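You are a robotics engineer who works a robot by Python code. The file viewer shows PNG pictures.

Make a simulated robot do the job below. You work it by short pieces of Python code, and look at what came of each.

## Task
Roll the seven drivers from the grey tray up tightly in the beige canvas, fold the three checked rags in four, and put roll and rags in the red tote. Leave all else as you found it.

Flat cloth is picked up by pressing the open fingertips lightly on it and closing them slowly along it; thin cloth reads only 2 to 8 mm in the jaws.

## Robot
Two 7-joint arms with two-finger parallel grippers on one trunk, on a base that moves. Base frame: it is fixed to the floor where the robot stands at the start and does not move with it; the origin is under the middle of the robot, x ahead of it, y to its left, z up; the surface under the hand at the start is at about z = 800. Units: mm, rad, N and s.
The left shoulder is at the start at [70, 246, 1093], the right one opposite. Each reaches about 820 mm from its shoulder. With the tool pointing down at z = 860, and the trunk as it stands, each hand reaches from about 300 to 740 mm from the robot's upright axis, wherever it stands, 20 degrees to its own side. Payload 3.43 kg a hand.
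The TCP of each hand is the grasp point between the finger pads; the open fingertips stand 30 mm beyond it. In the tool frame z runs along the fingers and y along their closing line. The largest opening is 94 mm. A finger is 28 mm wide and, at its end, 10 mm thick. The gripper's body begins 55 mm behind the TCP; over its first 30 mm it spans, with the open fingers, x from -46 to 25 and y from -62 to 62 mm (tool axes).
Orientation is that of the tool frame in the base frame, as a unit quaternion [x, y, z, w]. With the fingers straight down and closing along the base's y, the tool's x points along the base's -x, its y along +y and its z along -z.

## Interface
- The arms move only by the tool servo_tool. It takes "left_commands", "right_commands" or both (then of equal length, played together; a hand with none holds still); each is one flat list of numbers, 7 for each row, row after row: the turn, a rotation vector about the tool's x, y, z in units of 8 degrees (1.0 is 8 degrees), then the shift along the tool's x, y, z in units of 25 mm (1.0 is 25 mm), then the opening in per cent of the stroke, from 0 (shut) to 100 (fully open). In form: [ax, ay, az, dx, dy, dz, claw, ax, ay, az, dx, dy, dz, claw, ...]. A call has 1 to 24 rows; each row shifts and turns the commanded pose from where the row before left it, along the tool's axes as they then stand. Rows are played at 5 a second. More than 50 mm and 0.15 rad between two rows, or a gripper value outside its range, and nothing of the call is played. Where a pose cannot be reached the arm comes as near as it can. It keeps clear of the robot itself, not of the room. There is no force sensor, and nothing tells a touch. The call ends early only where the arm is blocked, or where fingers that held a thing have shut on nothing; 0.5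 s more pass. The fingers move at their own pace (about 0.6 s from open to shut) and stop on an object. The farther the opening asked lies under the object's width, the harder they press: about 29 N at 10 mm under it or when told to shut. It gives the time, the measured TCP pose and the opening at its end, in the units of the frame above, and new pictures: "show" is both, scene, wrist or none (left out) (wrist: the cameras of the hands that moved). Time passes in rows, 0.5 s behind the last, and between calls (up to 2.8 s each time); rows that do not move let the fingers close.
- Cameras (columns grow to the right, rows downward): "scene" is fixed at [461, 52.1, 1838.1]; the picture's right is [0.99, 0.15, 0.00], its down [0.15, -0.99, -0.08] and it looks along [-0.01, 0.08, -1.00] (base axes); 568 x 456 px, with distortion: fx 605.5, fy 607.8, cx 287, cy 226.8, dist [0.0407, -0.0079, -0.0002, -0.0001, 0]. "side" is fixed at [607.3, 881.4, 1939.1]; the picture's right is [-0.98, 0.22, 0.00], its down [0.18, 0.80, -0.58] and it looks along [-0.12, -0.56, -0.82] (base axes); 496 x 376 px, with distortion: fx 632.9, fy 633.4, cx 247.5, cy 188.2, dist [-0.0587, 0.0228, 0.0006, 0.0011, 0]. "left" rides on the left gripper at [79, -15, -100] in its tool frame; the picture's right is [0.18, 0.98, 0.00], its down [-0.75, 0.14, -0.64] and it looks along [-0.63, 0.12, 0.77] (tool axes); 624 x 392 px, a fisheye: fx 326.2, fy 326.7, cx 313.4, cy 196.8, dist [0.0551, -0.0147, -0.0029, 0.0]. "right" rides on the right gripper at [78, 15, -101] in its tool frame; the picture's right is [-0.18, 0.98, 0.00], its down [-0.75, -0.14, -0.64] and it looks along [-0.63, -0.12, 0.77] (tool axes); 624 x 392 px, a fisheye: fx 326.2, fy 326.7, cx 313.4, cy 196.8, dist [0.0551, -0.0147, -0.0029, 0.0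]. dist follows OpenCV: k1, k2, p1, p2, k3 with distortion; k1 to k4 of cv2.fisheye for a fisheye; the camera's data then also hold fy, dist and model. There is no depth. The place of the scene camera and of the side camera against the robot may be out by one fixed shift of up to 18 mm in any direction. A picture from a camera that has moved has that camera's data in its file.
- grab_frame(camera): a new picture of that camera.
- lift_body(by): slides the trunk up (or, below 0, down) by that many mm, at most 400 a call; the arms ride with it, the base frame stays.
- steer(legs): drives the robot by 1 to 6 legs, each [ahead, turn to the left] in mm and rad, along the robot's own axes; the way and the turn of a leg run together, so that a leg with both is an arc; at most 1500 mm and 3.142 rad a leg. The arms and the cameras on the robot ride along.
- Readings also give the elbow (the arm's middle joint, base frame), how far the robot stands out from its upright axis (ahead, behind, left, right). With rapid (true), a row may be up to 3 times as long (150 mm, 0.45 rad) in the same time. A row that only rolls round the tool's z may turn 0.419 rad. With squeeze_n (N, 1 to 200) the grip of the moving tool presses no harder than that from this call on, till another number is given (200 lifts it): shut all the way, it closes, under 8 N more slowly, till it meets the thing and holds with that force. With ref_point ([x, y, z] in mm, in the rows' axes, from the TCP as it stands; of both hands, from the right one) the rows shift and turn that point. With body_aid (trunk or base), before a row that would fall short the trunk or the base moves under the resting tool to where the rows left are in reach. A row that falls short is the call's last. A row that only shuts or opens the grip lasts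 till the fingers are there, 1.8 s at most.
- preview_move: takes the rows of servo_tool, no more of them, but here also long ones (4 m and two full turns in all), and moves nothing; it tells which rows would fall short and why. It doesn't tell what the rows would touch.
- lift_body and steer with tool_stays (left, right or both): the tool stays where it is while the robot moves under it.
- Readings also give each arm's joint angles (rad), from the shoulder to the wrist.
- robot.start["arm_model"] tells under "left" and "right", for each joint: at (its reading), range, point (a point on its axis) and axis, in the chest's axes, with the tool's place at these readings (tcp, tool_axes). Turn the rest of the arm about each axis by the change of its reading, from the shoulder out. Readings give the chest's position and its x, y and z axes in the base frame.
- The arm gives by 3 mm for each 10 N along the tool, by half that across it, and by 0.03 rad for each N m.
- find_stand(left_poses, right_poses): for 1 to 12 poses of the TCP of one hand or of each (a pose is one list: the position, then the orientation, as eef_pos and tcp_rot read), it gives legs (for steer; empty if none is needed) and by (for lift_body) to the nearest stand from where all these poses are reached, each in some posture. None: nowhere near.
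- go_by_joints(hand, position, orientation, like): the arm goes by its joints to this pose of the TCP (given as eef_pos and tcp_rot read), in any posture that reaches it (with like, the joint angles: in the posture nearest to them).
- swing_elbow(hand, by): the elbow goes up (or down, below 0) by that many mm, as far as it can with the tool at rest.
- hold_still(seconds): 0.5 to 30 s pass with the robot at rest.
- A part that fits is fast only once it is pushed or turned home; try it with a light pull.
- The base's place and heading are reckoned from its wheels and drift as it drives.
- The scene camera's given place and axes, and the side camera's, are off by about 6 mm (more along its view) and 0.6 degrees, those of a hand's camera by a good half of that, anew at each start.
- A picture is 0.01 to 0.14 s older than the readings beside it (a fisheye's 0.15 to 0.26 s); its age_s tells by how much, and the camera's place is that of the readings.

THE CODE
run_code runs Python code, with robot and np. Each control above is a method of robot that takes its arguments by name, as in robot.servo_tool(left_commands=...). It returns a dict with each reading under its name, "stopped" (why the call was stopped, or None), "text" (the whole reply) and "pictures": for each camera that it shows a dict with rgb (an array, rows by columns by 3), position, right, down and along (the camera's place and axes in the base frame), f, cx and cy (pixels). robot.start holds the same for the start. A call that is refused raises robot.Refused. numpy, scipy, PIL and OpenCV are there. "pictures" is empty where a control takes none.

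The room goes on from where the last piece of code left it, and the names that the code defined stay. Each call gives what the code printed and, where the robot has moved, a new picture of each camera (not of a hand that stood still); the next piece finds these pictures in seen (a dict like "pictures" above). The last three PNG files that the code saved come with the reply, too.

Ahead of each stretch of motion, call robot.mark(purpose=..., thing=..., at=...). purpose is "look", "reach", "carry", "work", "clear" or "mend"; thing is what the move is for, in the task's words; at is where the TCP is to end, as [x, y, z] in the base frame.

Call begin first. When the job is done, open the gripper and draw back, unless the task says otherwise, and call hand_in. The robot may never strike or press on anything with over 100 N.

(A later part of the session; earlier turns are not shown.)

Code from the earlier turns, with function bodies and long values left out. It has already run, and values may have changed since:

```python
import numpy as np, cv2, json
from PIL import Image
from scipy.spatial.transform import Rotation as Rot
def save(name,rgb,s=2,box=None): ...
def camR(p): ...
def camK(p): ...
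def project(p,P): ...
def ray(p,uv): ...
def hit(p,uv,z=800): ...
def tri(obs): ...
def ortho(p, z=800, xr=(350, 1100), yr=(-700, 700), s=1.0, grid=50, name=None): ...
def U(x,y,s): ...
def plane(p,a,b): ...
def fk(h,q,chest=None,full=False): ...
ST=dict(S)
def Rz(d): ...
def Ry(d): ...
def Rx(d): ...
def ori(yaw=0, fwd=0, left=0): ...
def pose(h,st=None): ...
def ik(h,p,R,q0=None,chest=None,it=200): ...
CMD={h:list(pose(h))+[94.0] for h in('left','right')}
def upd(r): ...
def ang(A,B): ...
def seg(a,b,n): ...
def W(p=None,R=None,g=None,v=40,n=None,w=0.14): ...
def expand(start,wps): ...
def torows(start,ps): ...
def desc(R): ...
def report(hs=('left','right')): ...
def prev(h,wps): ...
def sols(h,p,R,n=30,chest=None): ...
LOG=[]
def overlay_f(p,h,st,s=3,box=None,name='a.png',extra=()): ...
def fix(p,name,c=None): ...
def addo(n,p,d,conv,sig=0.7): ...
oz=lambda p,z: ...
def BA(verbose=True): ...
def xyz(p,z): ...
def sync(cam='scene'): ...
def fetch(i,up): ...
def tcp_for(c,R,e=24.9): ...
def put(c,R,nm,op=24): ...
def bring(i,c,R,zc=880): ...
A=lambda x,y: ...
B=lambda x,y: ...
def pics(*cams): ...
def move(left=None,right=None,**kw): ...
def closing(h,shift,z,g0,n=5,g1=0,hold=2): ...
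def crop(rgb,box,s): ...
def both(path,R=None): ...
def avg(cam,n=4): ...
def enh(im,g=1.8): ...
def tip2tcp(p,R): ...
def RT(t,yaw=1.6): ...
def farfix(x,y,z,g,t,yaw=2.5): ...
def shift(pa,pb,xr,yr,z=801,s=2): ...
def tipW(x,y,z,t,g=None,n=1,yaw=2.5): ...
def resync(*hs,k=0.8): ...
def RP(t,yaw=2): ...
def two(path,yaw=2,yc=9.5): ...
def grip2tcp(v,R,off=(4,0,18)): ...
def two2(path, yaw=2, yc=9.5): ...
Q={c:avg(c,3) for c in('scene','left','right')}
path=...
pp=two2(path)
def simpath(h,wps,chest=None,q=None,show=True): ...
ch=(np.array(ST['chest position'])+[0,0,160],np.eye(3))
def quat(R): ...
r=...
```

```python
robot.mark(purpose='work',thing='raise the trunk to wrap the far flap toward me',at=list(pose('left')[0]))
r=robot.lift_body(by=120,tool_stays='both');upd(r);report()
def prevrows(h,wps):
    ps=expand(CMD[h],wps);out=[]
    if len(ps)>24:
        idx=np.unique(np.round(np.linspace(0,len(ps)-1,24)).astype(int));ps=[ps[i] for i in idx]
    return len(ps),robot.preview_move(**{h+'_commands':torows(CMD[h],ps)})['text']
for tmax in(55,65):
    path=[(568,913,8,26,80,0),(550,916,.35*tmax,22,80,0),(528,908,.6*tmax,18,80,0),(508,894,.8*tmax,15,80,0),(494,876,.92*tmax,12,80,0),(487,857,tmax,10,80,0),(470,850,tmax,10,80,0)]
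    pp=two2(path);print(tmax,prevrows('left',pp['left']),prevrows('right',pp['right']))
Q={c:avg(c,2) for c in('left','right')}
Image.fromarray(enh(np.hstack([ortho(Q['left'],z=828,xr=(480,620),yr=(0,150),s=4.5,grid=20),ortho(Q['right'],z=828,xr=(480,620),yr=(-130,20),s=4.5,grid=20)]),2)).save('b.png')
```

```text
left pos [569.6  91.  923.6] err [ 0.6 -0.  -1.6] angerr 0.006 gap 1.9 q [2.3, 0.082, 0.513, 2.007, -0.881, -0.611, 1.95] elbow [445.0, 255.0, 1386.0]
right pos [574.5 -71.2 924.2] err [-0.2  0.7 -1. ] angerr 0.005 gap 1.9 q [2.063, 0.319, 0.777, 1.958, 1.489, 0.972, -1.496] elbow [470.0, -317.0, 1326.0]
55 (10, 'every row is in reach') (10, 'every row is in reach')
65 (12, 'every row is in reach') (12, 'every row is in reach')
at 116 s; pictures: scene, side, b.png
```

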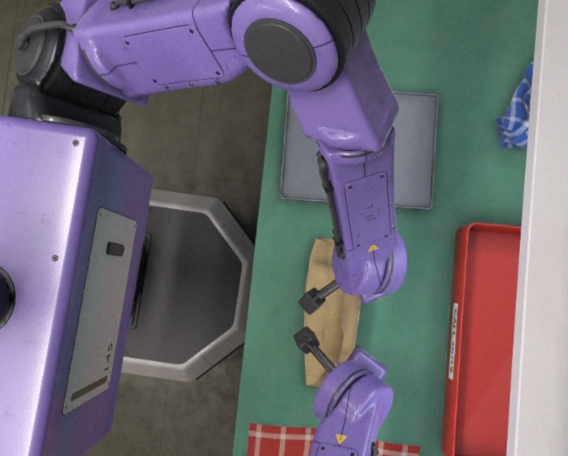

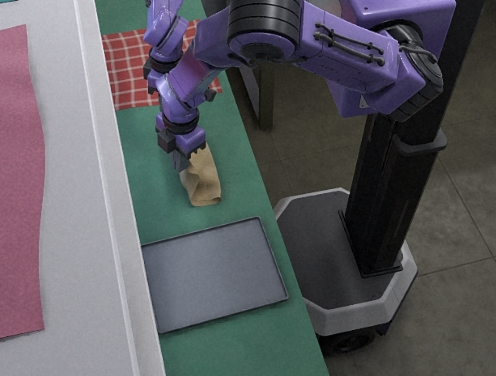

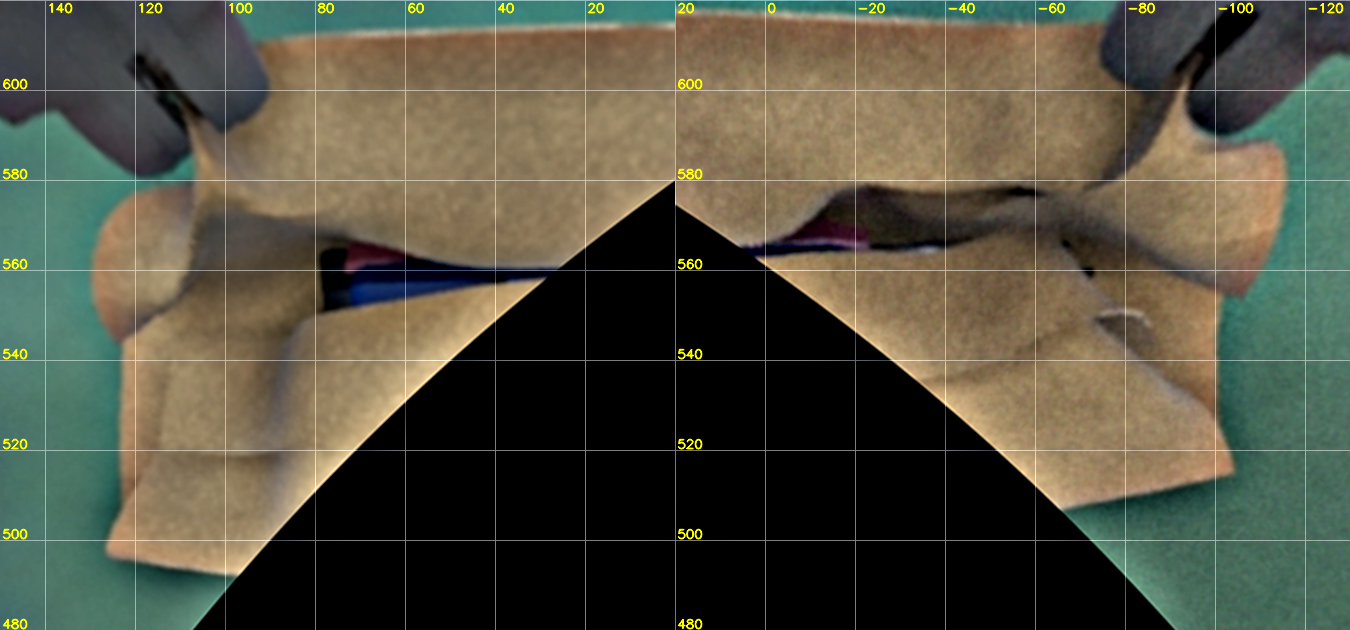

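```python
robot.mark(purpose='work',thing='gather the drivers into the fold of the canvas',at=[568,90,942])
move(**two2([(570,912,7,29,79.5,0),(569,918,9,28,79.5,0),(568,924,11,27,79.5,0)]))
Q={c:avg(c,2) for c in('left','right')}
Image.fromarray(enh(np.hstack([ortho(Q['left'],z=828,xr=(480,620),yr=(0,150),s=4.5,grid=20),ortho(Q['right'],z=828,xr=(480,620),yr=(-130,20),s=4.5,grid=20)]),2)).save('b.png')
```

```text
rows 3 t 116.8
left pos [564.9  90.9 941.5] err [-0.3  0.1 -0.8] angerr 0.003 gap 1.9 q [2.426, -0.005, 0.485, 2.103, -0.998, -0.485, 2.03] elbow [421.0, 231.0, 1413.0]
right pos [569.9 -71.5 942. ] err [-1.   0.3 -0.3] angerr 0.004 gap 1.9 q [2.145, 0.316, 0.764, 2.056, 1.377, 0.941, -1.391] elbow [460.0, -317.0, 1347.0]
at 117 s; pictures: scene, right, left, side, b.png
```

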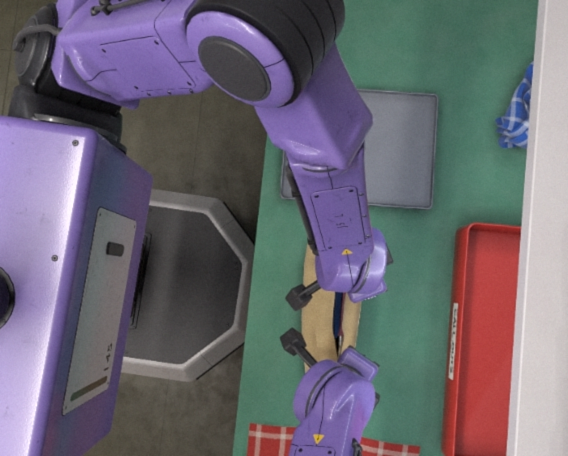

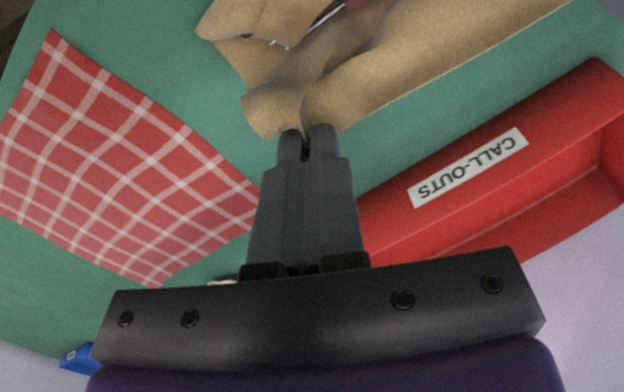

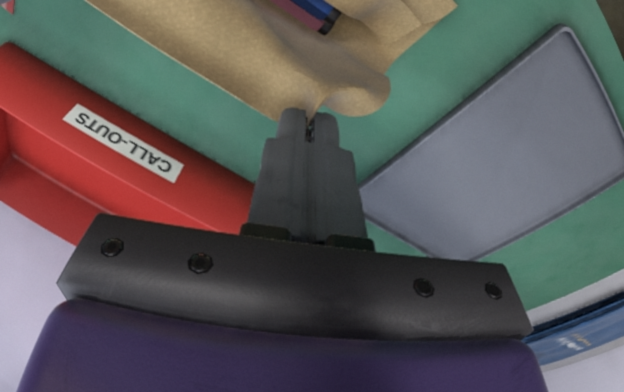

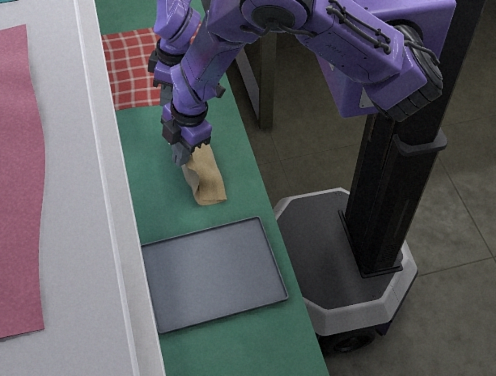

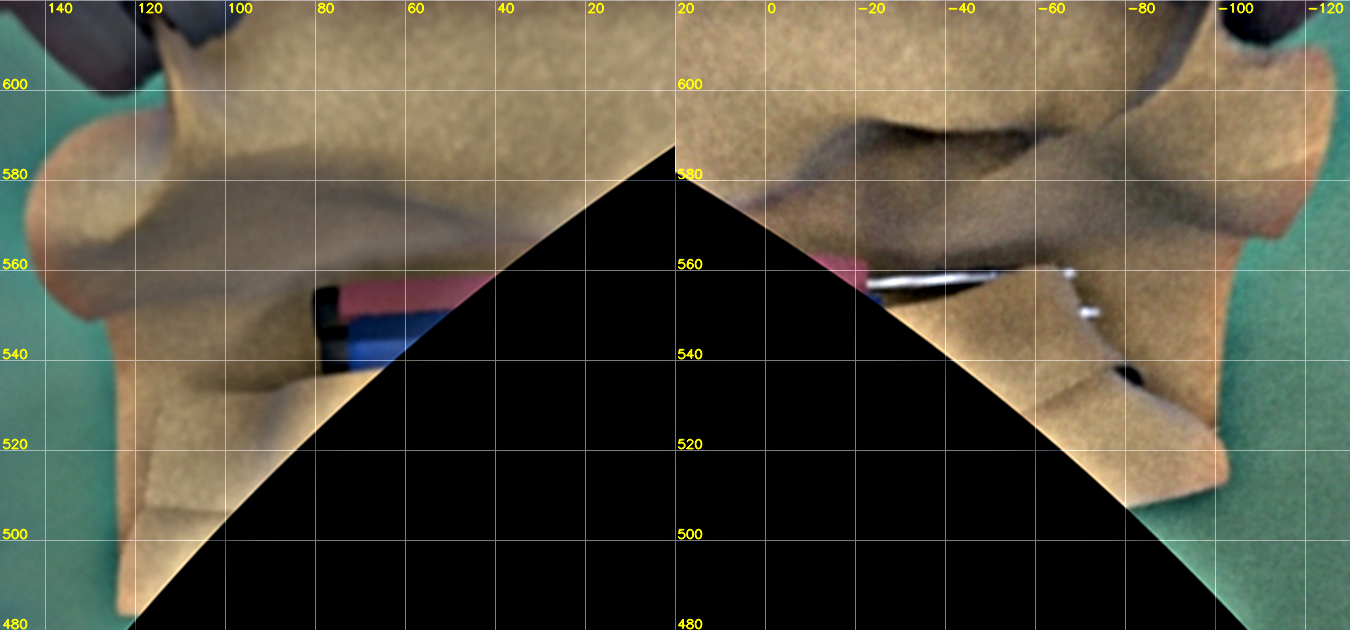

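```python
Q['scene']=avg('scene',6);Q['side']=avg('side',6)
Image.fromarray(enh(ortho(Q['scene'],z=815,xr=(460,620),yr=(-130,160),s=4,grid=20),2)).save('a.png')
Image.fromarray(enh(ortho(Q['side'],z=805,xr=(460,620),yr=(-130,160),s=4,grid=20),2)).save('b.png')
```

```text
at 117 s; pictures: a.png, b.png
```

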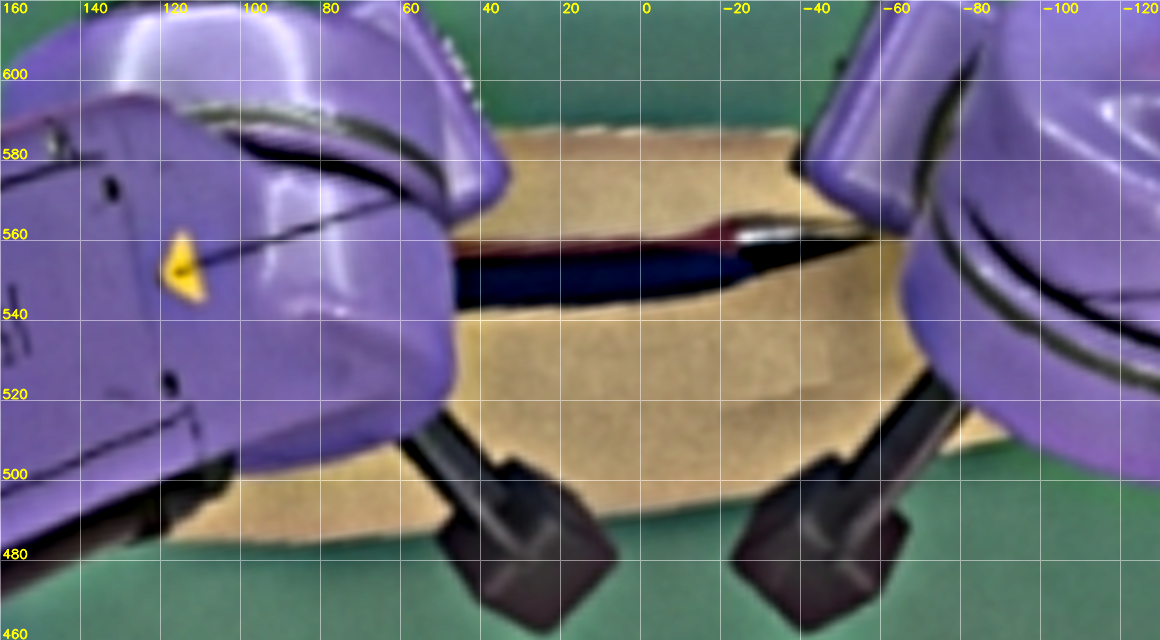

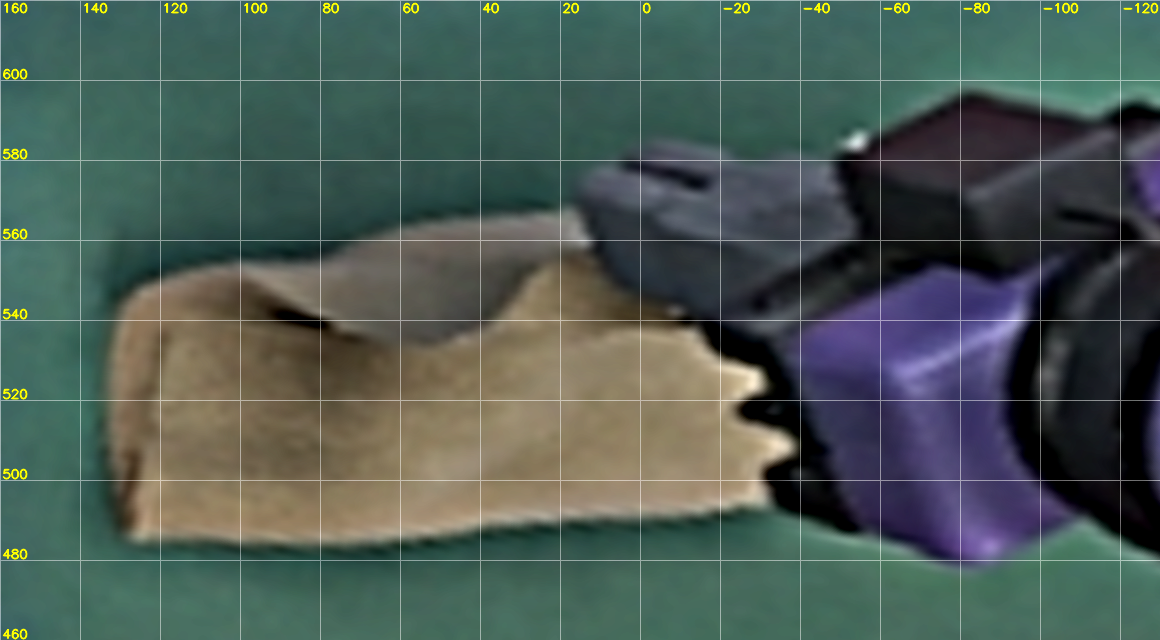

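```python
move(**two2([(566,930,13,26,79.5,0),(563,936,15,25,79.5,0),(560,942,17,24,79.5,0)]))
tmax=60
path=[(541,941,26,22,80,0),(517,932,36,18,80,0),(494,916,46,15,80,0),(476,896,54,12,80,0),(464,872,tmax,10,80,0),(458,850,tmax,10,80,0),(452,840,tmax,10,80,0)]
pp=two2(path);print(tmax,prevrows('left',pp['left']),prevrows('right',pp['right']))
Q={c:avg(c,4) for c in('left','right','scene')}
Image.fromarray(enh(ortho(Q['scene'],z=815,xr=(460,620),yr=(-130,160),s=4,grid=20),2)).save('a.png')
Image.fromarray(enh(np.hstack([ortho(Q['left'],z=820,xr=(470,600),yr=(0,150),s=4.5,grid=20),ortho(Q['right'],z=820,xr=(470,600),yr=(-130,20),s=4.5,grid=20)]),2)).save('b.png')
```

```text
rows 3 t 118.5
left pos [555.7  90.5 960. ] err [ 0.3 -0.  -0.3] angerr 0.006 gap 1.9 q [2.58, -0.129, 0.473, 2.211, -1.157, -0.34, 2.178] elbow [386.0, 196.0, 1439.0]
right pos [560.7 -70.9 959.7] err [-0.4  0.7 -0.6] angerr 0.005 gap 1.9 q [2.231, 0.304, 0.757, 2.164, 1.241, 0.934, -1.257] elbow [448.0, -313.0, 1368.0]
60 (11, "left hand would fall short: row 8, 9, 10, 11 (row 8: the arm would meet the robot's body; short by 13.0 mm and 0.07 rad; another posture of the arm reaches the last pose; with body_aid the robot looks for a place from which the rows are in reach)") (11, 'every row is in reach')
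at 119 s; pictures: scene, right, left, side, a.png, b.png
```

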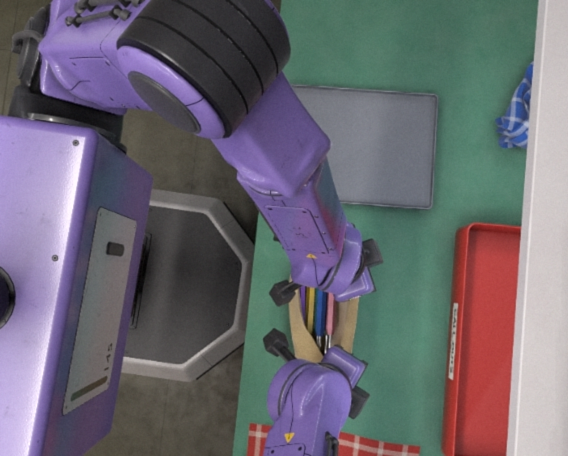

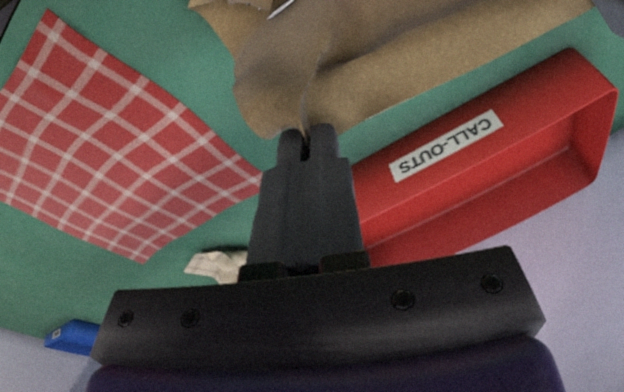

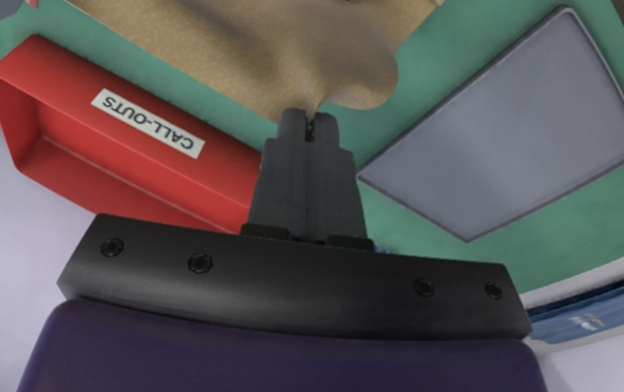

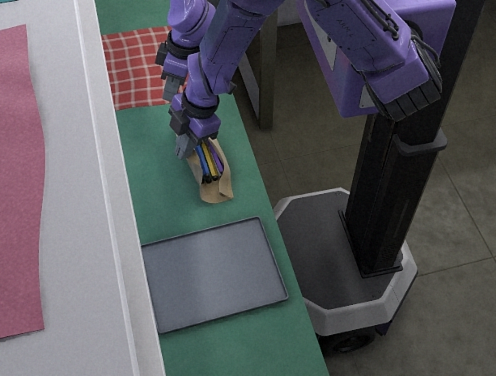

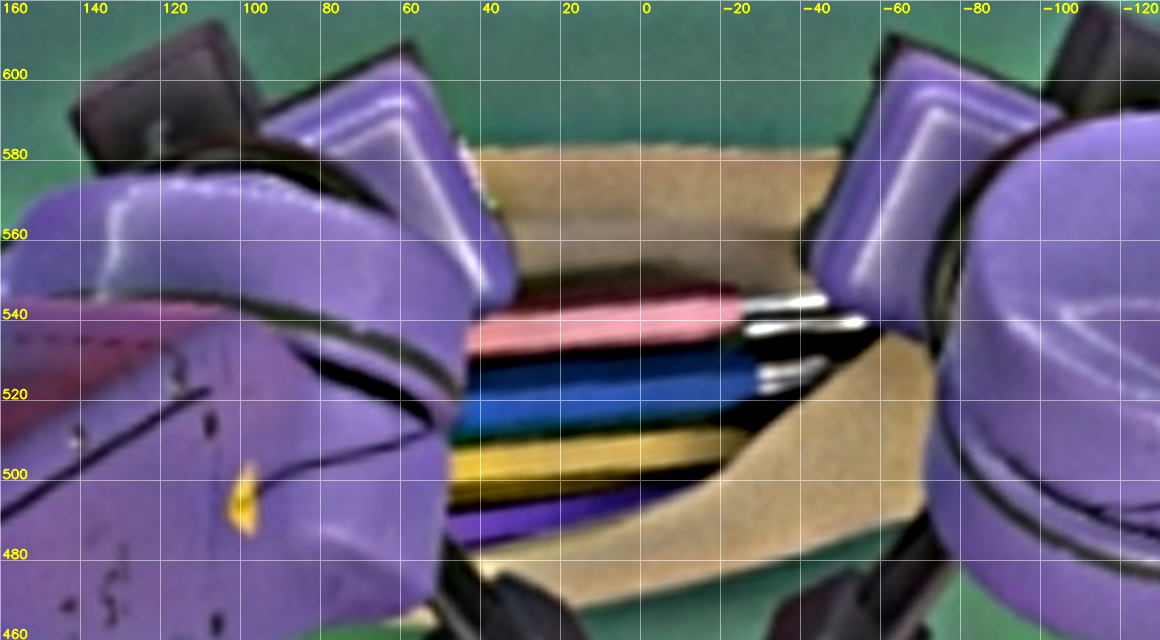

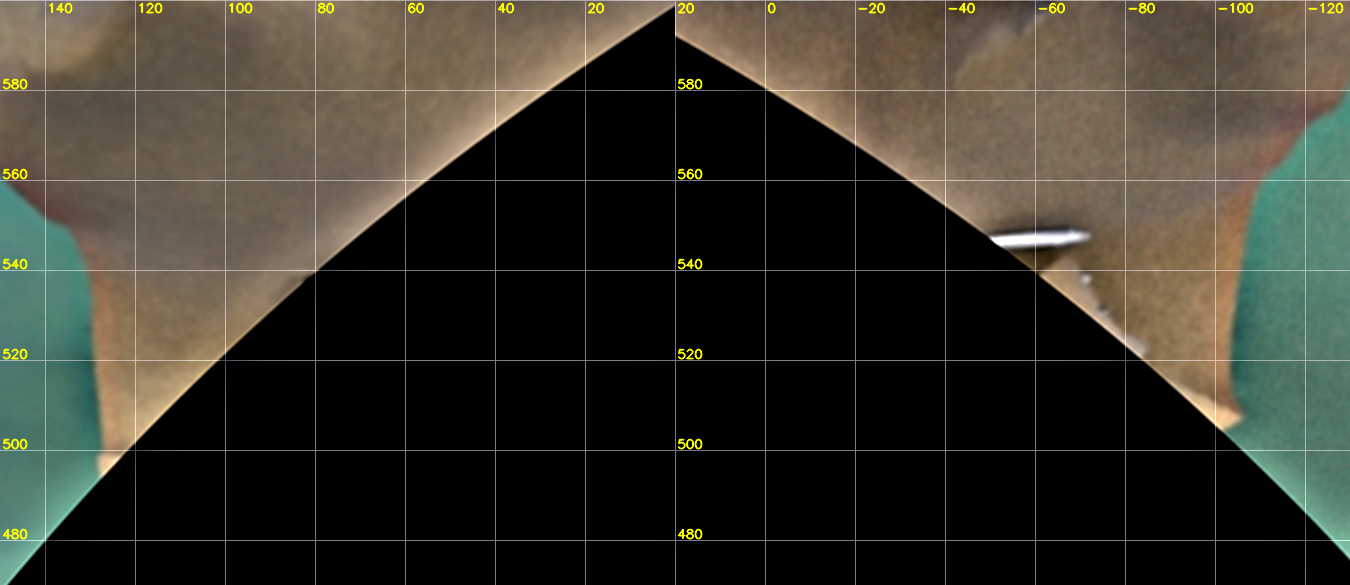

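```python
path=[(578,936,13,20,80,0),(606,922,9,15,80.5,0),(635,902,5,10,81,0),(660,876,2,5,81.5,0),(679,848,0,1,82,0),(692,826,0,0,82,0),(701,817,0,0,82,0),(708,814,0,0,82,0)]
pp=two2(path);print(prevrows('left',pp['left']),prevrows('right',pp['right']))
robot.mark(purpose='mend',thing='lay the far flap of the canvas flat again',at=list(pp['left'][-1]['p']))
move(**pp)
```

```text
(8, 'every row is in reach') (8, 'every row is in reach')
rows 8 t 121.3
left pos [708.4  91.1 831.6] err [-0.7 -0.5 -0.4] angerr 0.012 gap 1.9 q [1.681, 0.131, 0.716, 1.164, -0.75, -1.019, 1.087] elbow [502.0, 265.0, 1223.0]
right pos [712.7 -70.1 831.8] err [-2.2  2.2 -0.2] angerr 0.012 gap 1.9 q [1.614, 0.11, 0.819, 1.087, 1.733, 1.11, -2.667] elbow [503.0, -257.0, 1206.0]
at 121 s; pictures: scene, right, left, side
```

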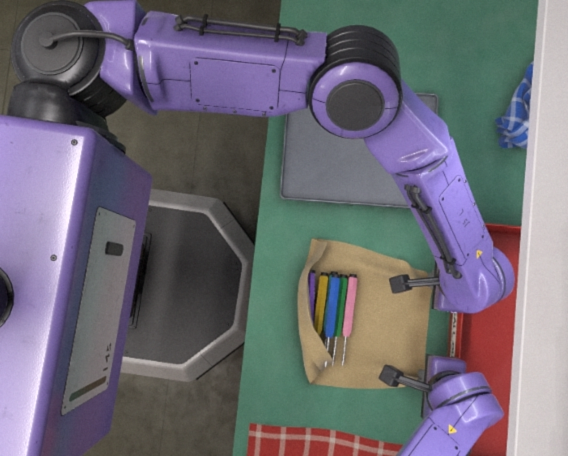

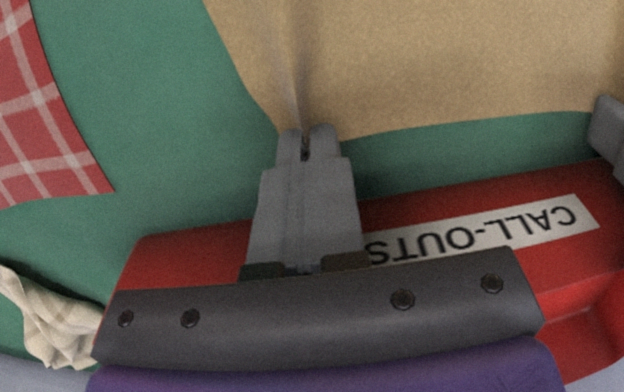

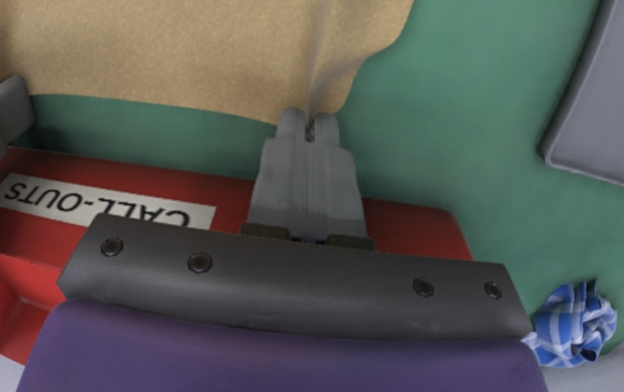

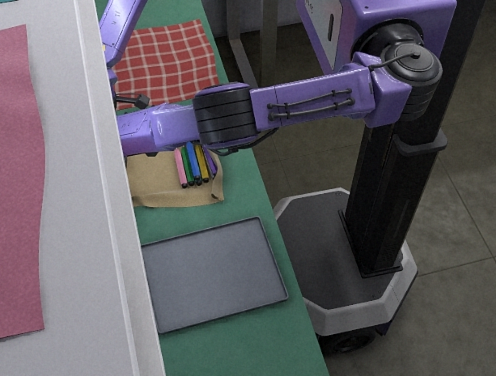

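```python
Q={c:avg(c,6) for c in('scene','side')}
Image.fromarray(enh(ortho(Q['scene'],z=808,xr=(440,740),yr=(-130,160),s=4,grid=20),2)).save('a.png')
```

```text
at 121 s; pictures: a.png
```

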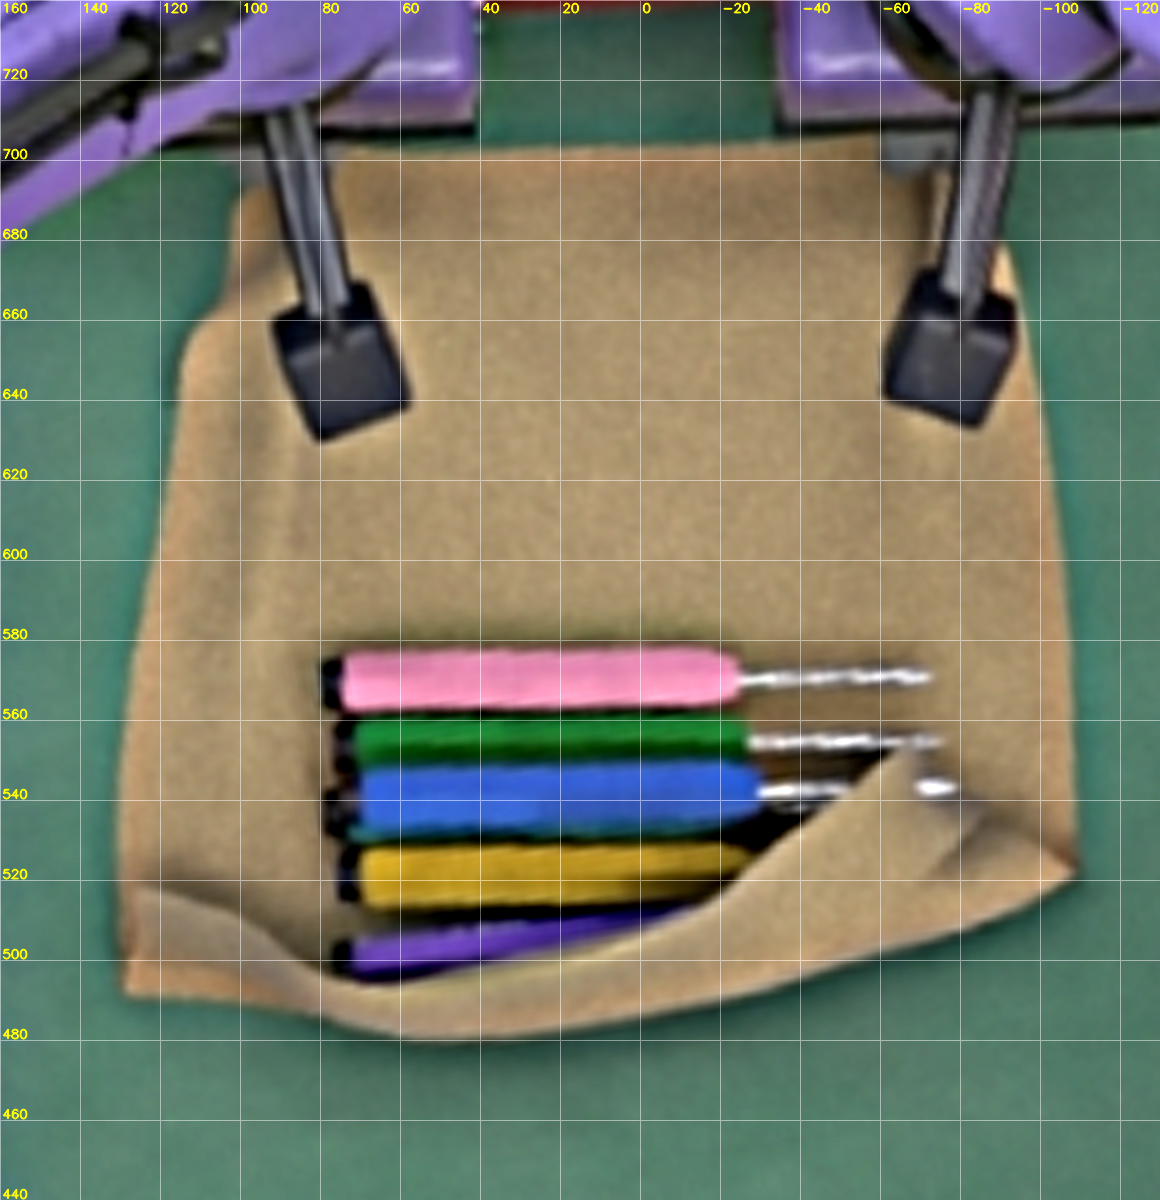

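```python
robot.mark(purpose='clear',thing='far flap of the canvas',at=[700,101,860])
move(left=closing('left',[0,10,0],830.6,0,3,g1=40,hold=0)+[W([706,102,850],n=1)],right=closing('right',[0,-10,0],830.6,0,3,g1=40,hold=0)+[W([711,-82,850],n=1)],quiet=True)
robot.mark(purpose='mend',thing='near flap of the canvas',at=[470,95,905])
Rn=RP(15)
move(left=[W([670,105,885],n=1),W([490,95,905],Rn,44)],right=[W([675,-90,885],n=1),W([495,-85,905],Rn,44)])
Q={c:avg(c,3) for c in('left','right','side')}
Image.fromarray(enh(np.hstack([crop(Q['right']['rgb'],(180,0,560,250),1.9),crop(Q['left']['rgb'],(70,0,450,250),1.9)]),1.6)).save('b.png')
```

```text
rows 7 t 124.9
left pos [491.5  95.6 903.9] err [ 1.5  0.6 -1.1] angerr 0.004 gap 42.9 q [2.388, -0.089, 0.525, 2.337, -1.801, -0.503, 2.485] elbow [427.0, 206.0, 1404.0]
right pos [494.7 -84.8 905.1] err [-0.3  0.2  0.1] angerr 0.004 gap 42.9 q [2.152, 0.244, 0.677, 2.314, 0.97, 0.89, -1.332] elbow [463.0, -298.0, 1349.0]
at 125 s; pictures: scene, right, left, side, b.png
```

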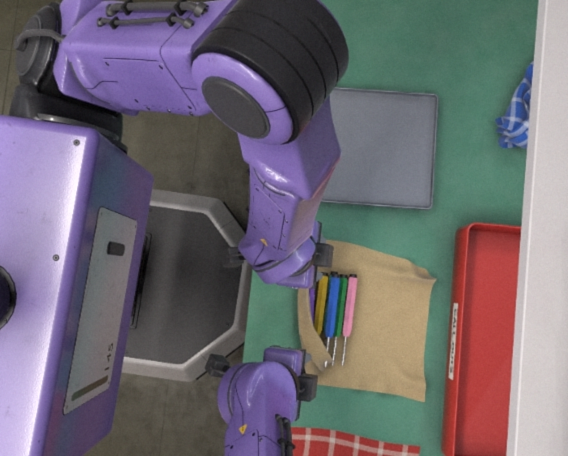

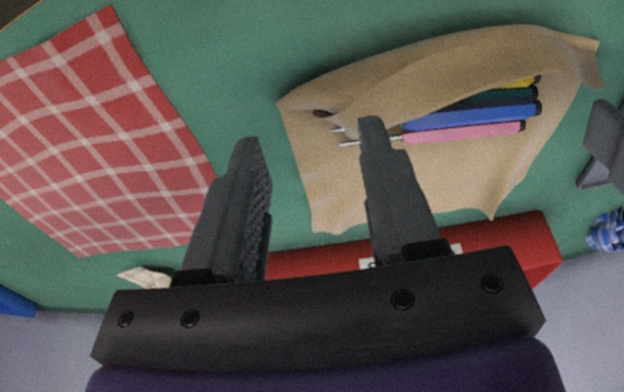

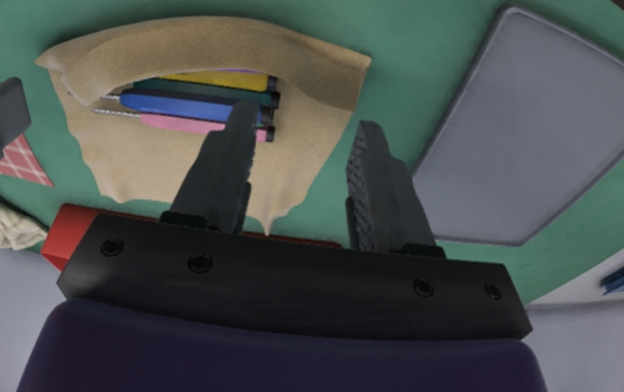

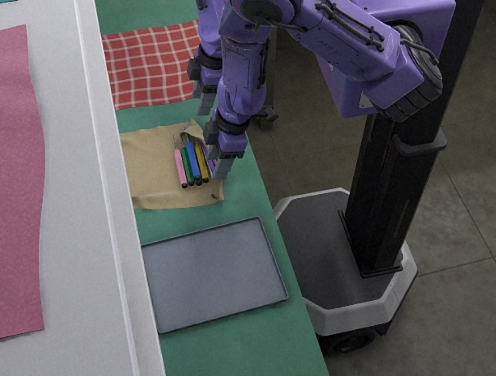

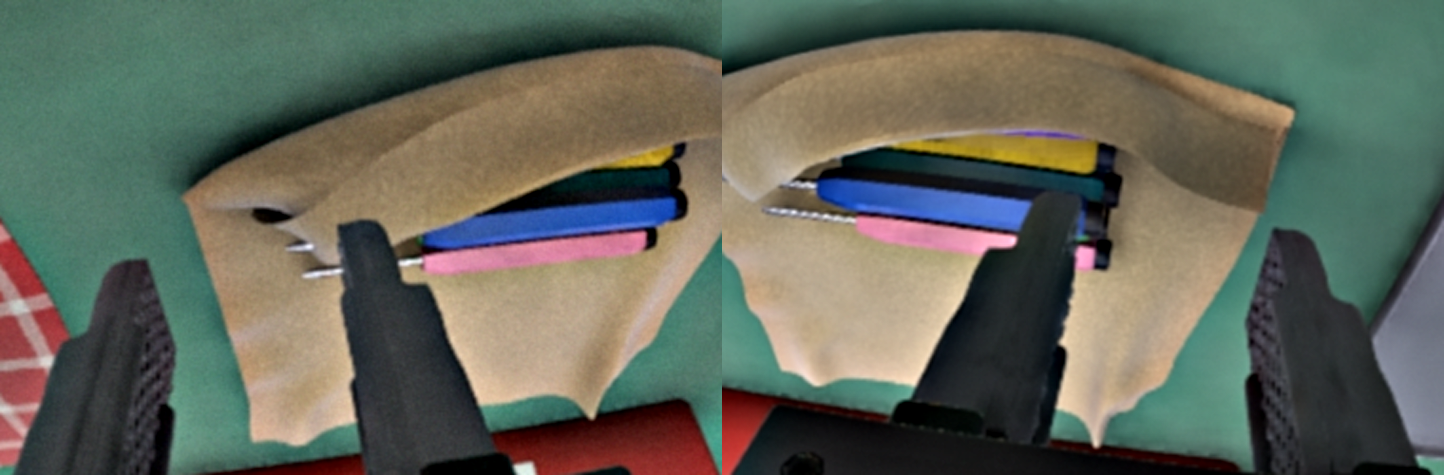

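```python
Q['scene']=avg('scene',4)
print(Q['left']['position'],Q['right']['position'])
Image.fromarray(np.vstack([enh(ortho(Q[c],z=820,xr=(455,585),yr=(-130,150),s=4.2,grid=20),2.2) for c in('left','right','scene')])).save('a.png')
```

```text
[392.78588107  83.46360317 983.26807715] [393.40271491 -72.85501086 978.7475624 ]
at 125 s; pictures: a.png
```

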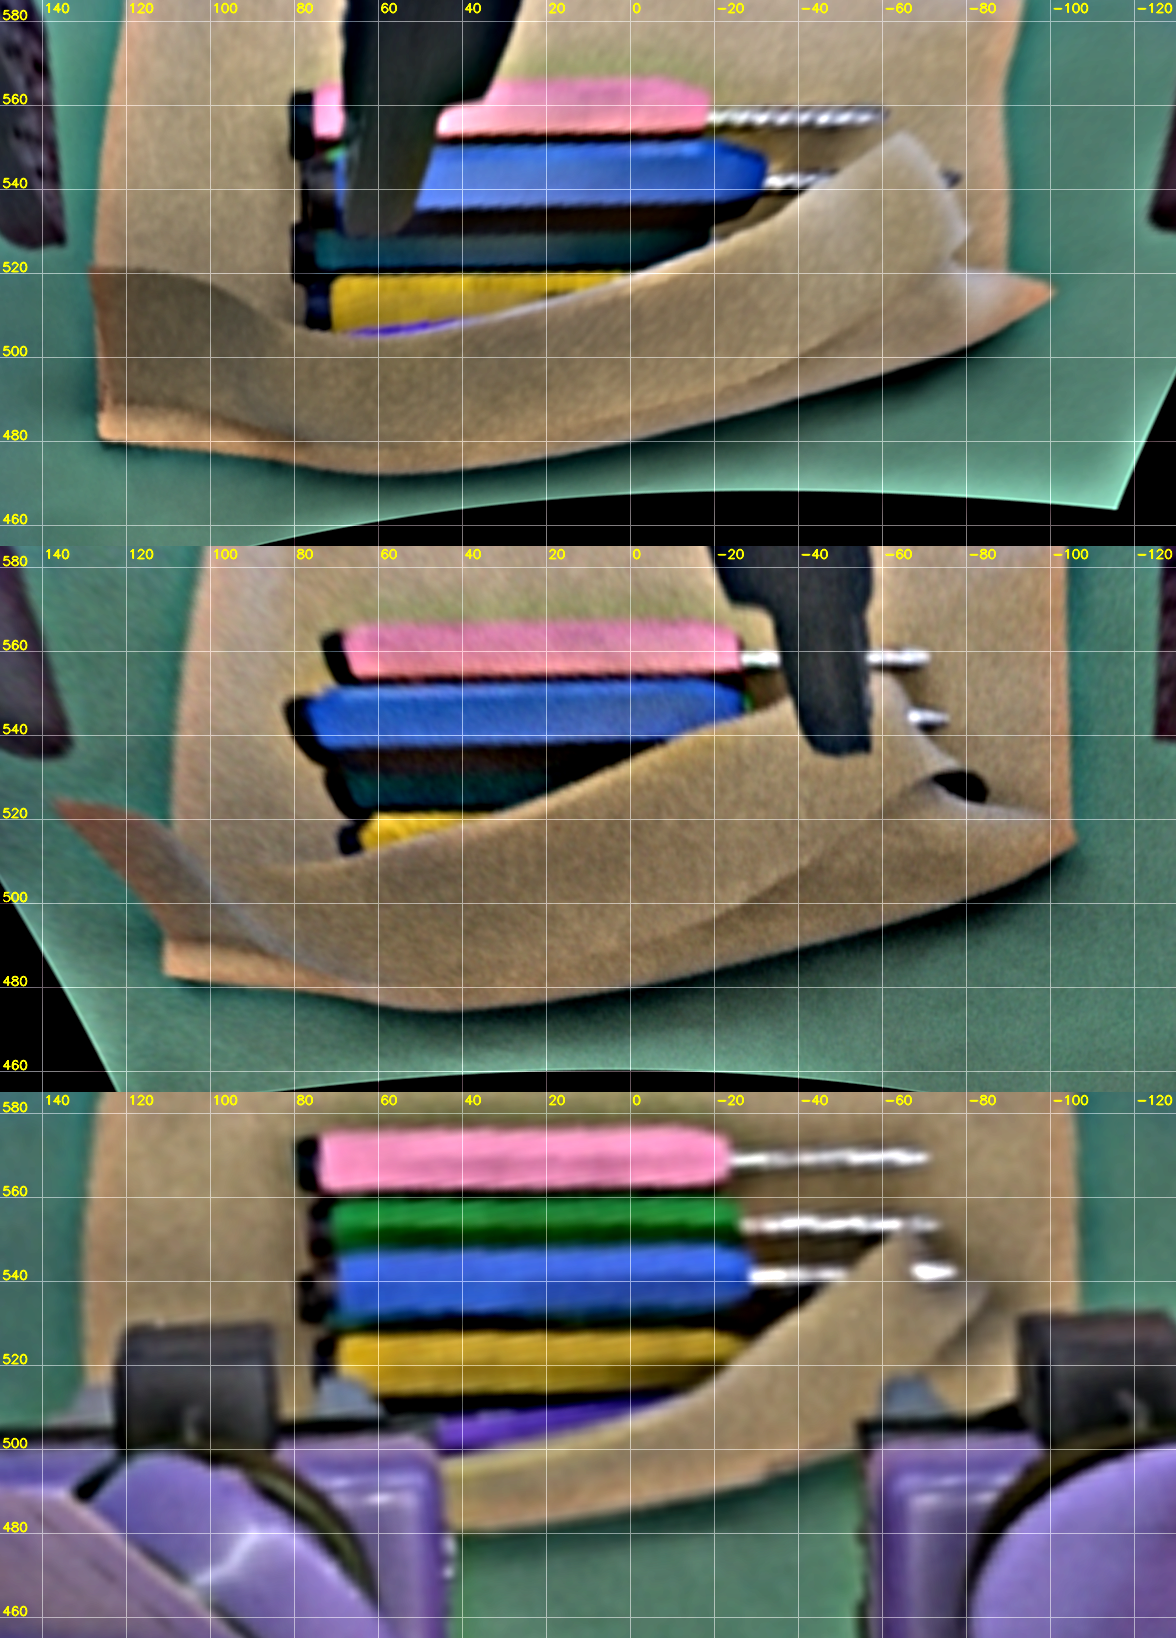

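```python
def stand(path):
    pp=two2(path)
    r=robot.find_stand(left_poses=[list(map(float,w['p']))+quat(w['R']) for w in pp['left']],right_poses=[list(map(float,w['p']))+quat(w['R']) for w in pp['right']]);return r['text'].replace('\n',' ')
print(stand([(420,813,25,0,85,0),(470,880,0,0,85,0),(600,840,-42,0,85,0)]))
print(stand([(420,813,35,0,85,0),(470,880,0,0,85,0),(600,840,-35,0,85,0)]))
print(stand([(420,813,30,0,85,0),(600,840,-40,0,85,0),(705,813,0,0,85,0),(505,845,60,0,85,0)]))
print(stand([(420,813,15,0,85,0),(600,840,-50,0,85,0)]))
print(prev('left',two2([(440,840,25,0,90,0),(420,813,25,0,90,0)])['left']))
print(prev('right',two2([(440,840,25,0,90,0),(420,813,25,0,90,0)])['right']))
```

```text
legs: None by: None
legs: [] by: 0.0
legs: None by: None
legs: None by: None
every row is in reach
every row is in reach
at 125 s; pictures: scene, side
```

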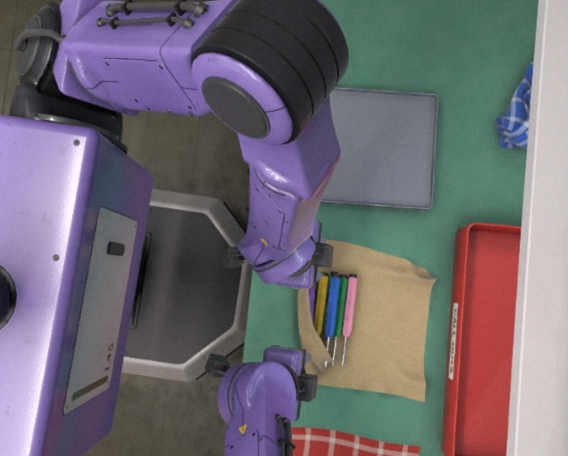

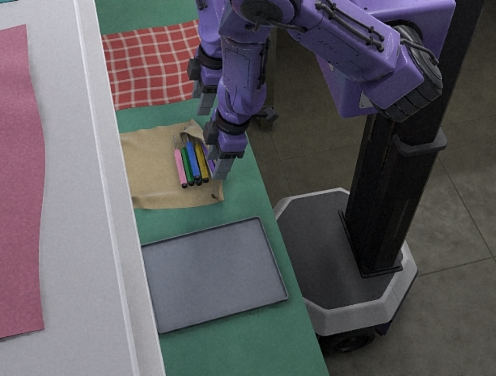

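```python
for t0,t1 in((35,-35),(30,-38),(40,-30)):
    pp=two2([(440,845,t0,0,90,0),(420,813,t0,0,88,0),(450,870,t0/2,0,82,0),(520,890,-5,0,82,0),(600,845,t1,0,82,0)])
    print(t0,t1,prevrows('left',pp['left']),prevrows('right',pp['right']))
```

```text
35 -35 (14, 'every row is in reach') (14, 'right hand would fall short: row 14 (row 14: joint 7 at its end (1 is at the shoulder); short by 5.0 mm and 0.035 rad; another posture of the arm reaches the last pose; with body_aid the robot looks for a place from which the rows are in reach)')
30 -38 (13, 'every row is in reach') (13, 'right hand would fall short: row 13 (row 13: joint 7 at its end (1 is at the shoulder); short by 11.0 mm and 0.07 rad; another posture of the arm reaches the last pose; with body_aid the robot looks for a place from which the rows are in reach)')
40 -30 (16, 'every row is in reach') (16, 'every row is in reach')
at 125 s; pictures: scene, side
```

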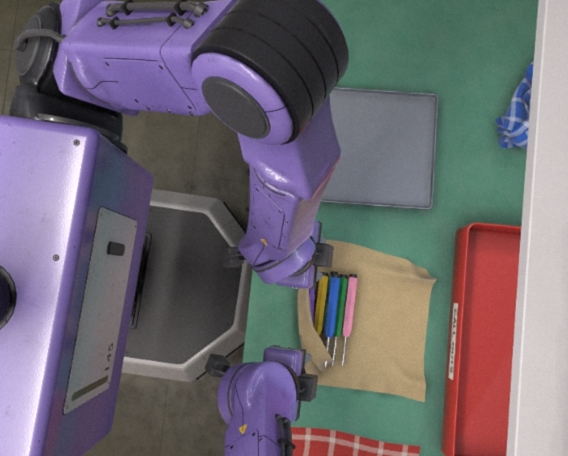

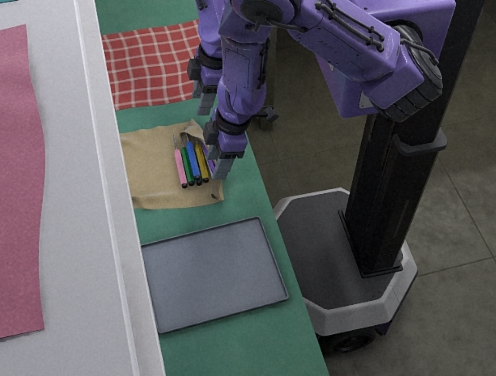

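```python
resync('left','right')
w0=[farfix(505,15,875,38,20,9),farfix(512,6,850,38,25,9)]
w0[0]['n']=None
seq=w0+[farfix(513,5,838,38,25,9),farfix(513,5,832,38,25,9),W(n=1),
  farfix(512,5,832,30,25,9),farfix(510,5,832,23,25,9),farfix(508,5,833,16,25,9),farfix(506,5,834,9,25,9),farfix(505,5,835,0,25,9),W(n=2)]
print(prevrows('left',seq))
robot.mark(purpose='mend',thing='near flap of the canvas',at=list(seq[-2]['p']))
move(left=seq,right=[W([480,-165,900],RP(25),n=4)])
```

```text
(22, 'left hand would fall short: row 12, 13, 14, 16 (row 12: the arm would meet the other arm; short by 14.0 mm and 0.035 rad; the last pose is in reach with the trunk moved by -100.0 mm; with body_aid the robot looks for a place from which the rows are in reach)')
rows 22 t 126.4
left pos [485.6  64.7 901.1] err [-6.9 61.7 38.9] angerr 0.939 gap 42.9 q [2.374, -0.188, 0.611, 2.279, -1.67, -0.559, 1.977] elbow [425.0, 175.0, 1398.0]
right pos [ 482.5 -155.8  899.8] err [ 2.5  9.2 -0.2] angerr 0.024 gap 42.9 q [2.203, 0.374, 0.45, 2.508, 0.452, 0.977, -1.079] elbow [449.0, -340.0, 1353.0]
at 126 s; pictures: scene, right, left, side
```

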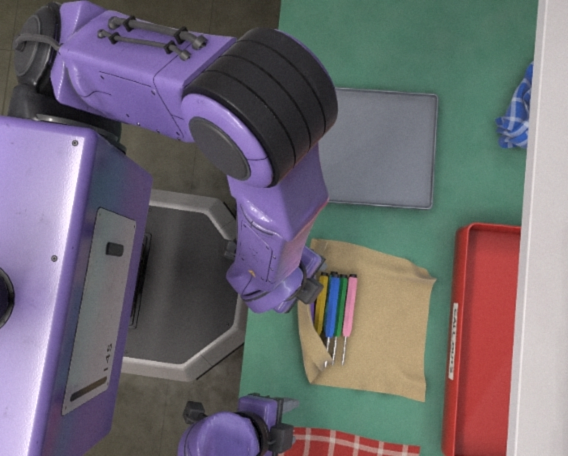

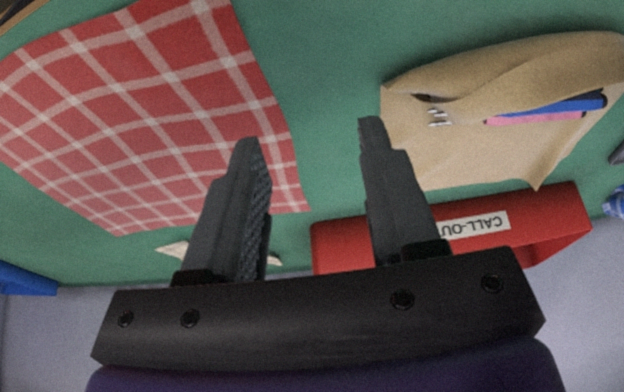

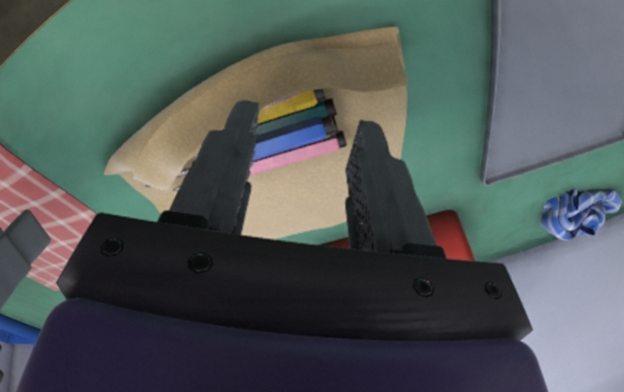

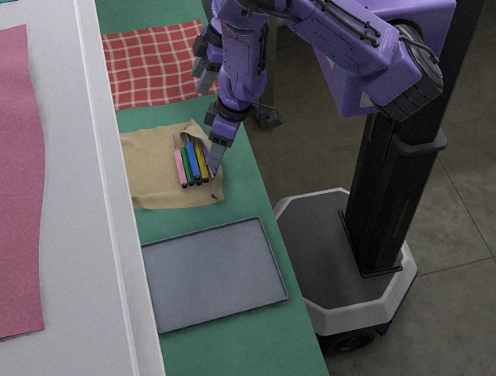

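```python
print(LOG[-1])
```

```text
t: 126.4
left_eef_pos: [485.6, 64.7, 901.1]
left_tcp_rot: [0.239, 0.96, 0.051, 0.133]
left_finger_gap: 42.9
left_joint angles: [2.374, -0.188, 0.611, 2.279, -1.67, -0.559, 1.977]
left_elbow: [425.0, 175.0, 1398.0]
right_eef_pos: [482.5, -155.8, 899.8]
right_tcp_rot: [-0.018, 0.979, 0.003, 0.205]
right_finger_gap: 42.9
right_joint angles: [2.203, 0.374, 0.45, 2.508, 0.452, 0.977, -1.079]
right_elbow: [449.0, -340.0, 1353.0]
right hand out of reach, approached as far as the arm can: row 4 (row 4: joint 4 at its end (1 is at the shoulder); short by 10.0 mm and 0.017 rad)
left joints allow a turn about the tool's z of: [0.873, -1.047]
right joints allow a turn about the tool's z of: [5.934, -1.745]
trunk travel left (down, up): [-793.0, 47.0]
robot x, y, heading: [141.5, -0.8, 0.004]
stands out: [380.0, 270.0, 310.0, 410.0]
chest position: [141.9, 0.1, 1212.6]
chest axes: [[1.0, 0.0001, -0.0001], [-0.0001, 1.0, 0.0], [0.0001, 0.0, 1.0]]
at 126 s; pictures: none, as the robot has not moved
```

```python
class Short(Exception): pass
def plan(left=None,right=None):
    ps={}
    for h,w in(('left',left),('right',right)):
        if w is not None: ps[h]=expand(CMD[h],w) if isinstance(w[0],dict) else list(w)
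    n=max(len(v) for v in ps.values())
    for h in ps: ps[h]=ps[h]+[ps[h][-1]]*(n-len(ps[h]))
    return ps,n
def pv(left=None,right=None):
    ps,n=plan(left,right)
    idx=np.arange(n) if n<=24 else np.unique(np.round(np.linspace(0,n-1,24)).astype(int))
    return robot.preview_move(**{h+'_commands':torows(CMD[h],[ps[h][i] for i in idx]) for h in ps})['text']
def move(left=None,right=None,show='none',quiet=False,check=True,**kw):
    ps,n=plan(left,right)
    if check:
        t=pv(left,right)
        if 'every row is in reach' not in t: raise Short('not moved; rows %d; '%n+t)
    rows={h:torows(CMD[h],ps[h]) for h in ps}
    k=int(np.ceil(n/24));cuts=[int(round(i*n/k)) for i in range(k+1)]
    for a,b in zip(cuts[:-1],cuts[1:]):
        r=robot.servo_tool(**{h+'_commands':rows[h][a*7:b*7] for h in ps},show=show if b==n else 'none',**kw)
        upd(r);LOG.append(r['text'])
        for h in ps: CMD[h]=list(ps[h][b-1])
        bad=r['stopped'] or 'out of reach' in r['text'] or any(np.linalg.norm(pose(h)[0]-CMD[h][0])>15 for h in ps)
        if bad:
            print('STOPPED',r['stopped']);print(r['text'])
            for h in ps:
                j=int(np.argmin([np.linalg.norm(pose(h)[0]-q[0]) for q in ps[h][a:b]]))
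                CMD[h]=list(pose(h))+[ps[h][a+j][2] if ST[h+'_finger_gap']<8 else ST[h+'_finger_gap']]
            raise Short('stopped')
    if not quiet: print('rows',n,'t',ST['t']);report(list(ps))
    return r
for h in('left','right'): CMD[h]=list(pose(h))+[43.]
print(pv(left=seq))
```

```text
every row is in reach
at 126 s; pictures: scene, side
```

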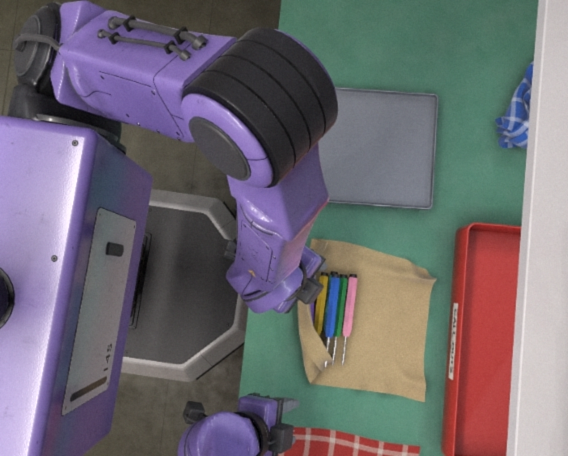

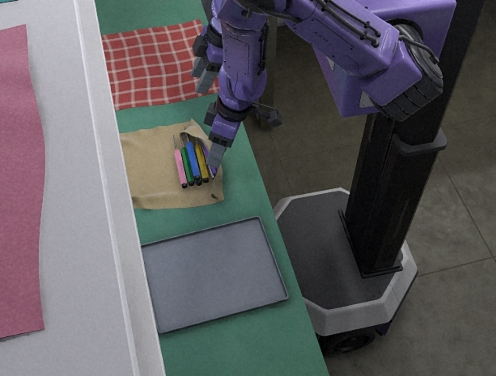

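```python
robot.mark(purpose='mend',thing='near flap of the canvas',at=list(seq[-2]['p']))
move(left=seq[:2]+[W(n=1)]);resync('left')
move(left=seq[2:])
```

```text
rows 9 t 128.6
left pos [481.9   1.  870.1] err [-0.6 -0.3  0.9] angerr 0.007 gap 37.0 q [2.073, -0.244, 0.763, 2.103, -1.658, -1.033, 1.283] elbow [464.0, 157.0, 1326.0]
rows 10 t 130.7
left pos [493.2   3.  861.4] err [ 0.7 -0.  -0.8] angerr 0.003 gap 2.6 q [1.976, -0.168, 0.763, 2.066, -1.689, -1.11, 1.25] elbow [479.0, 178.0, 1304.0]
at 131 s; pictures: scene, left, side
```

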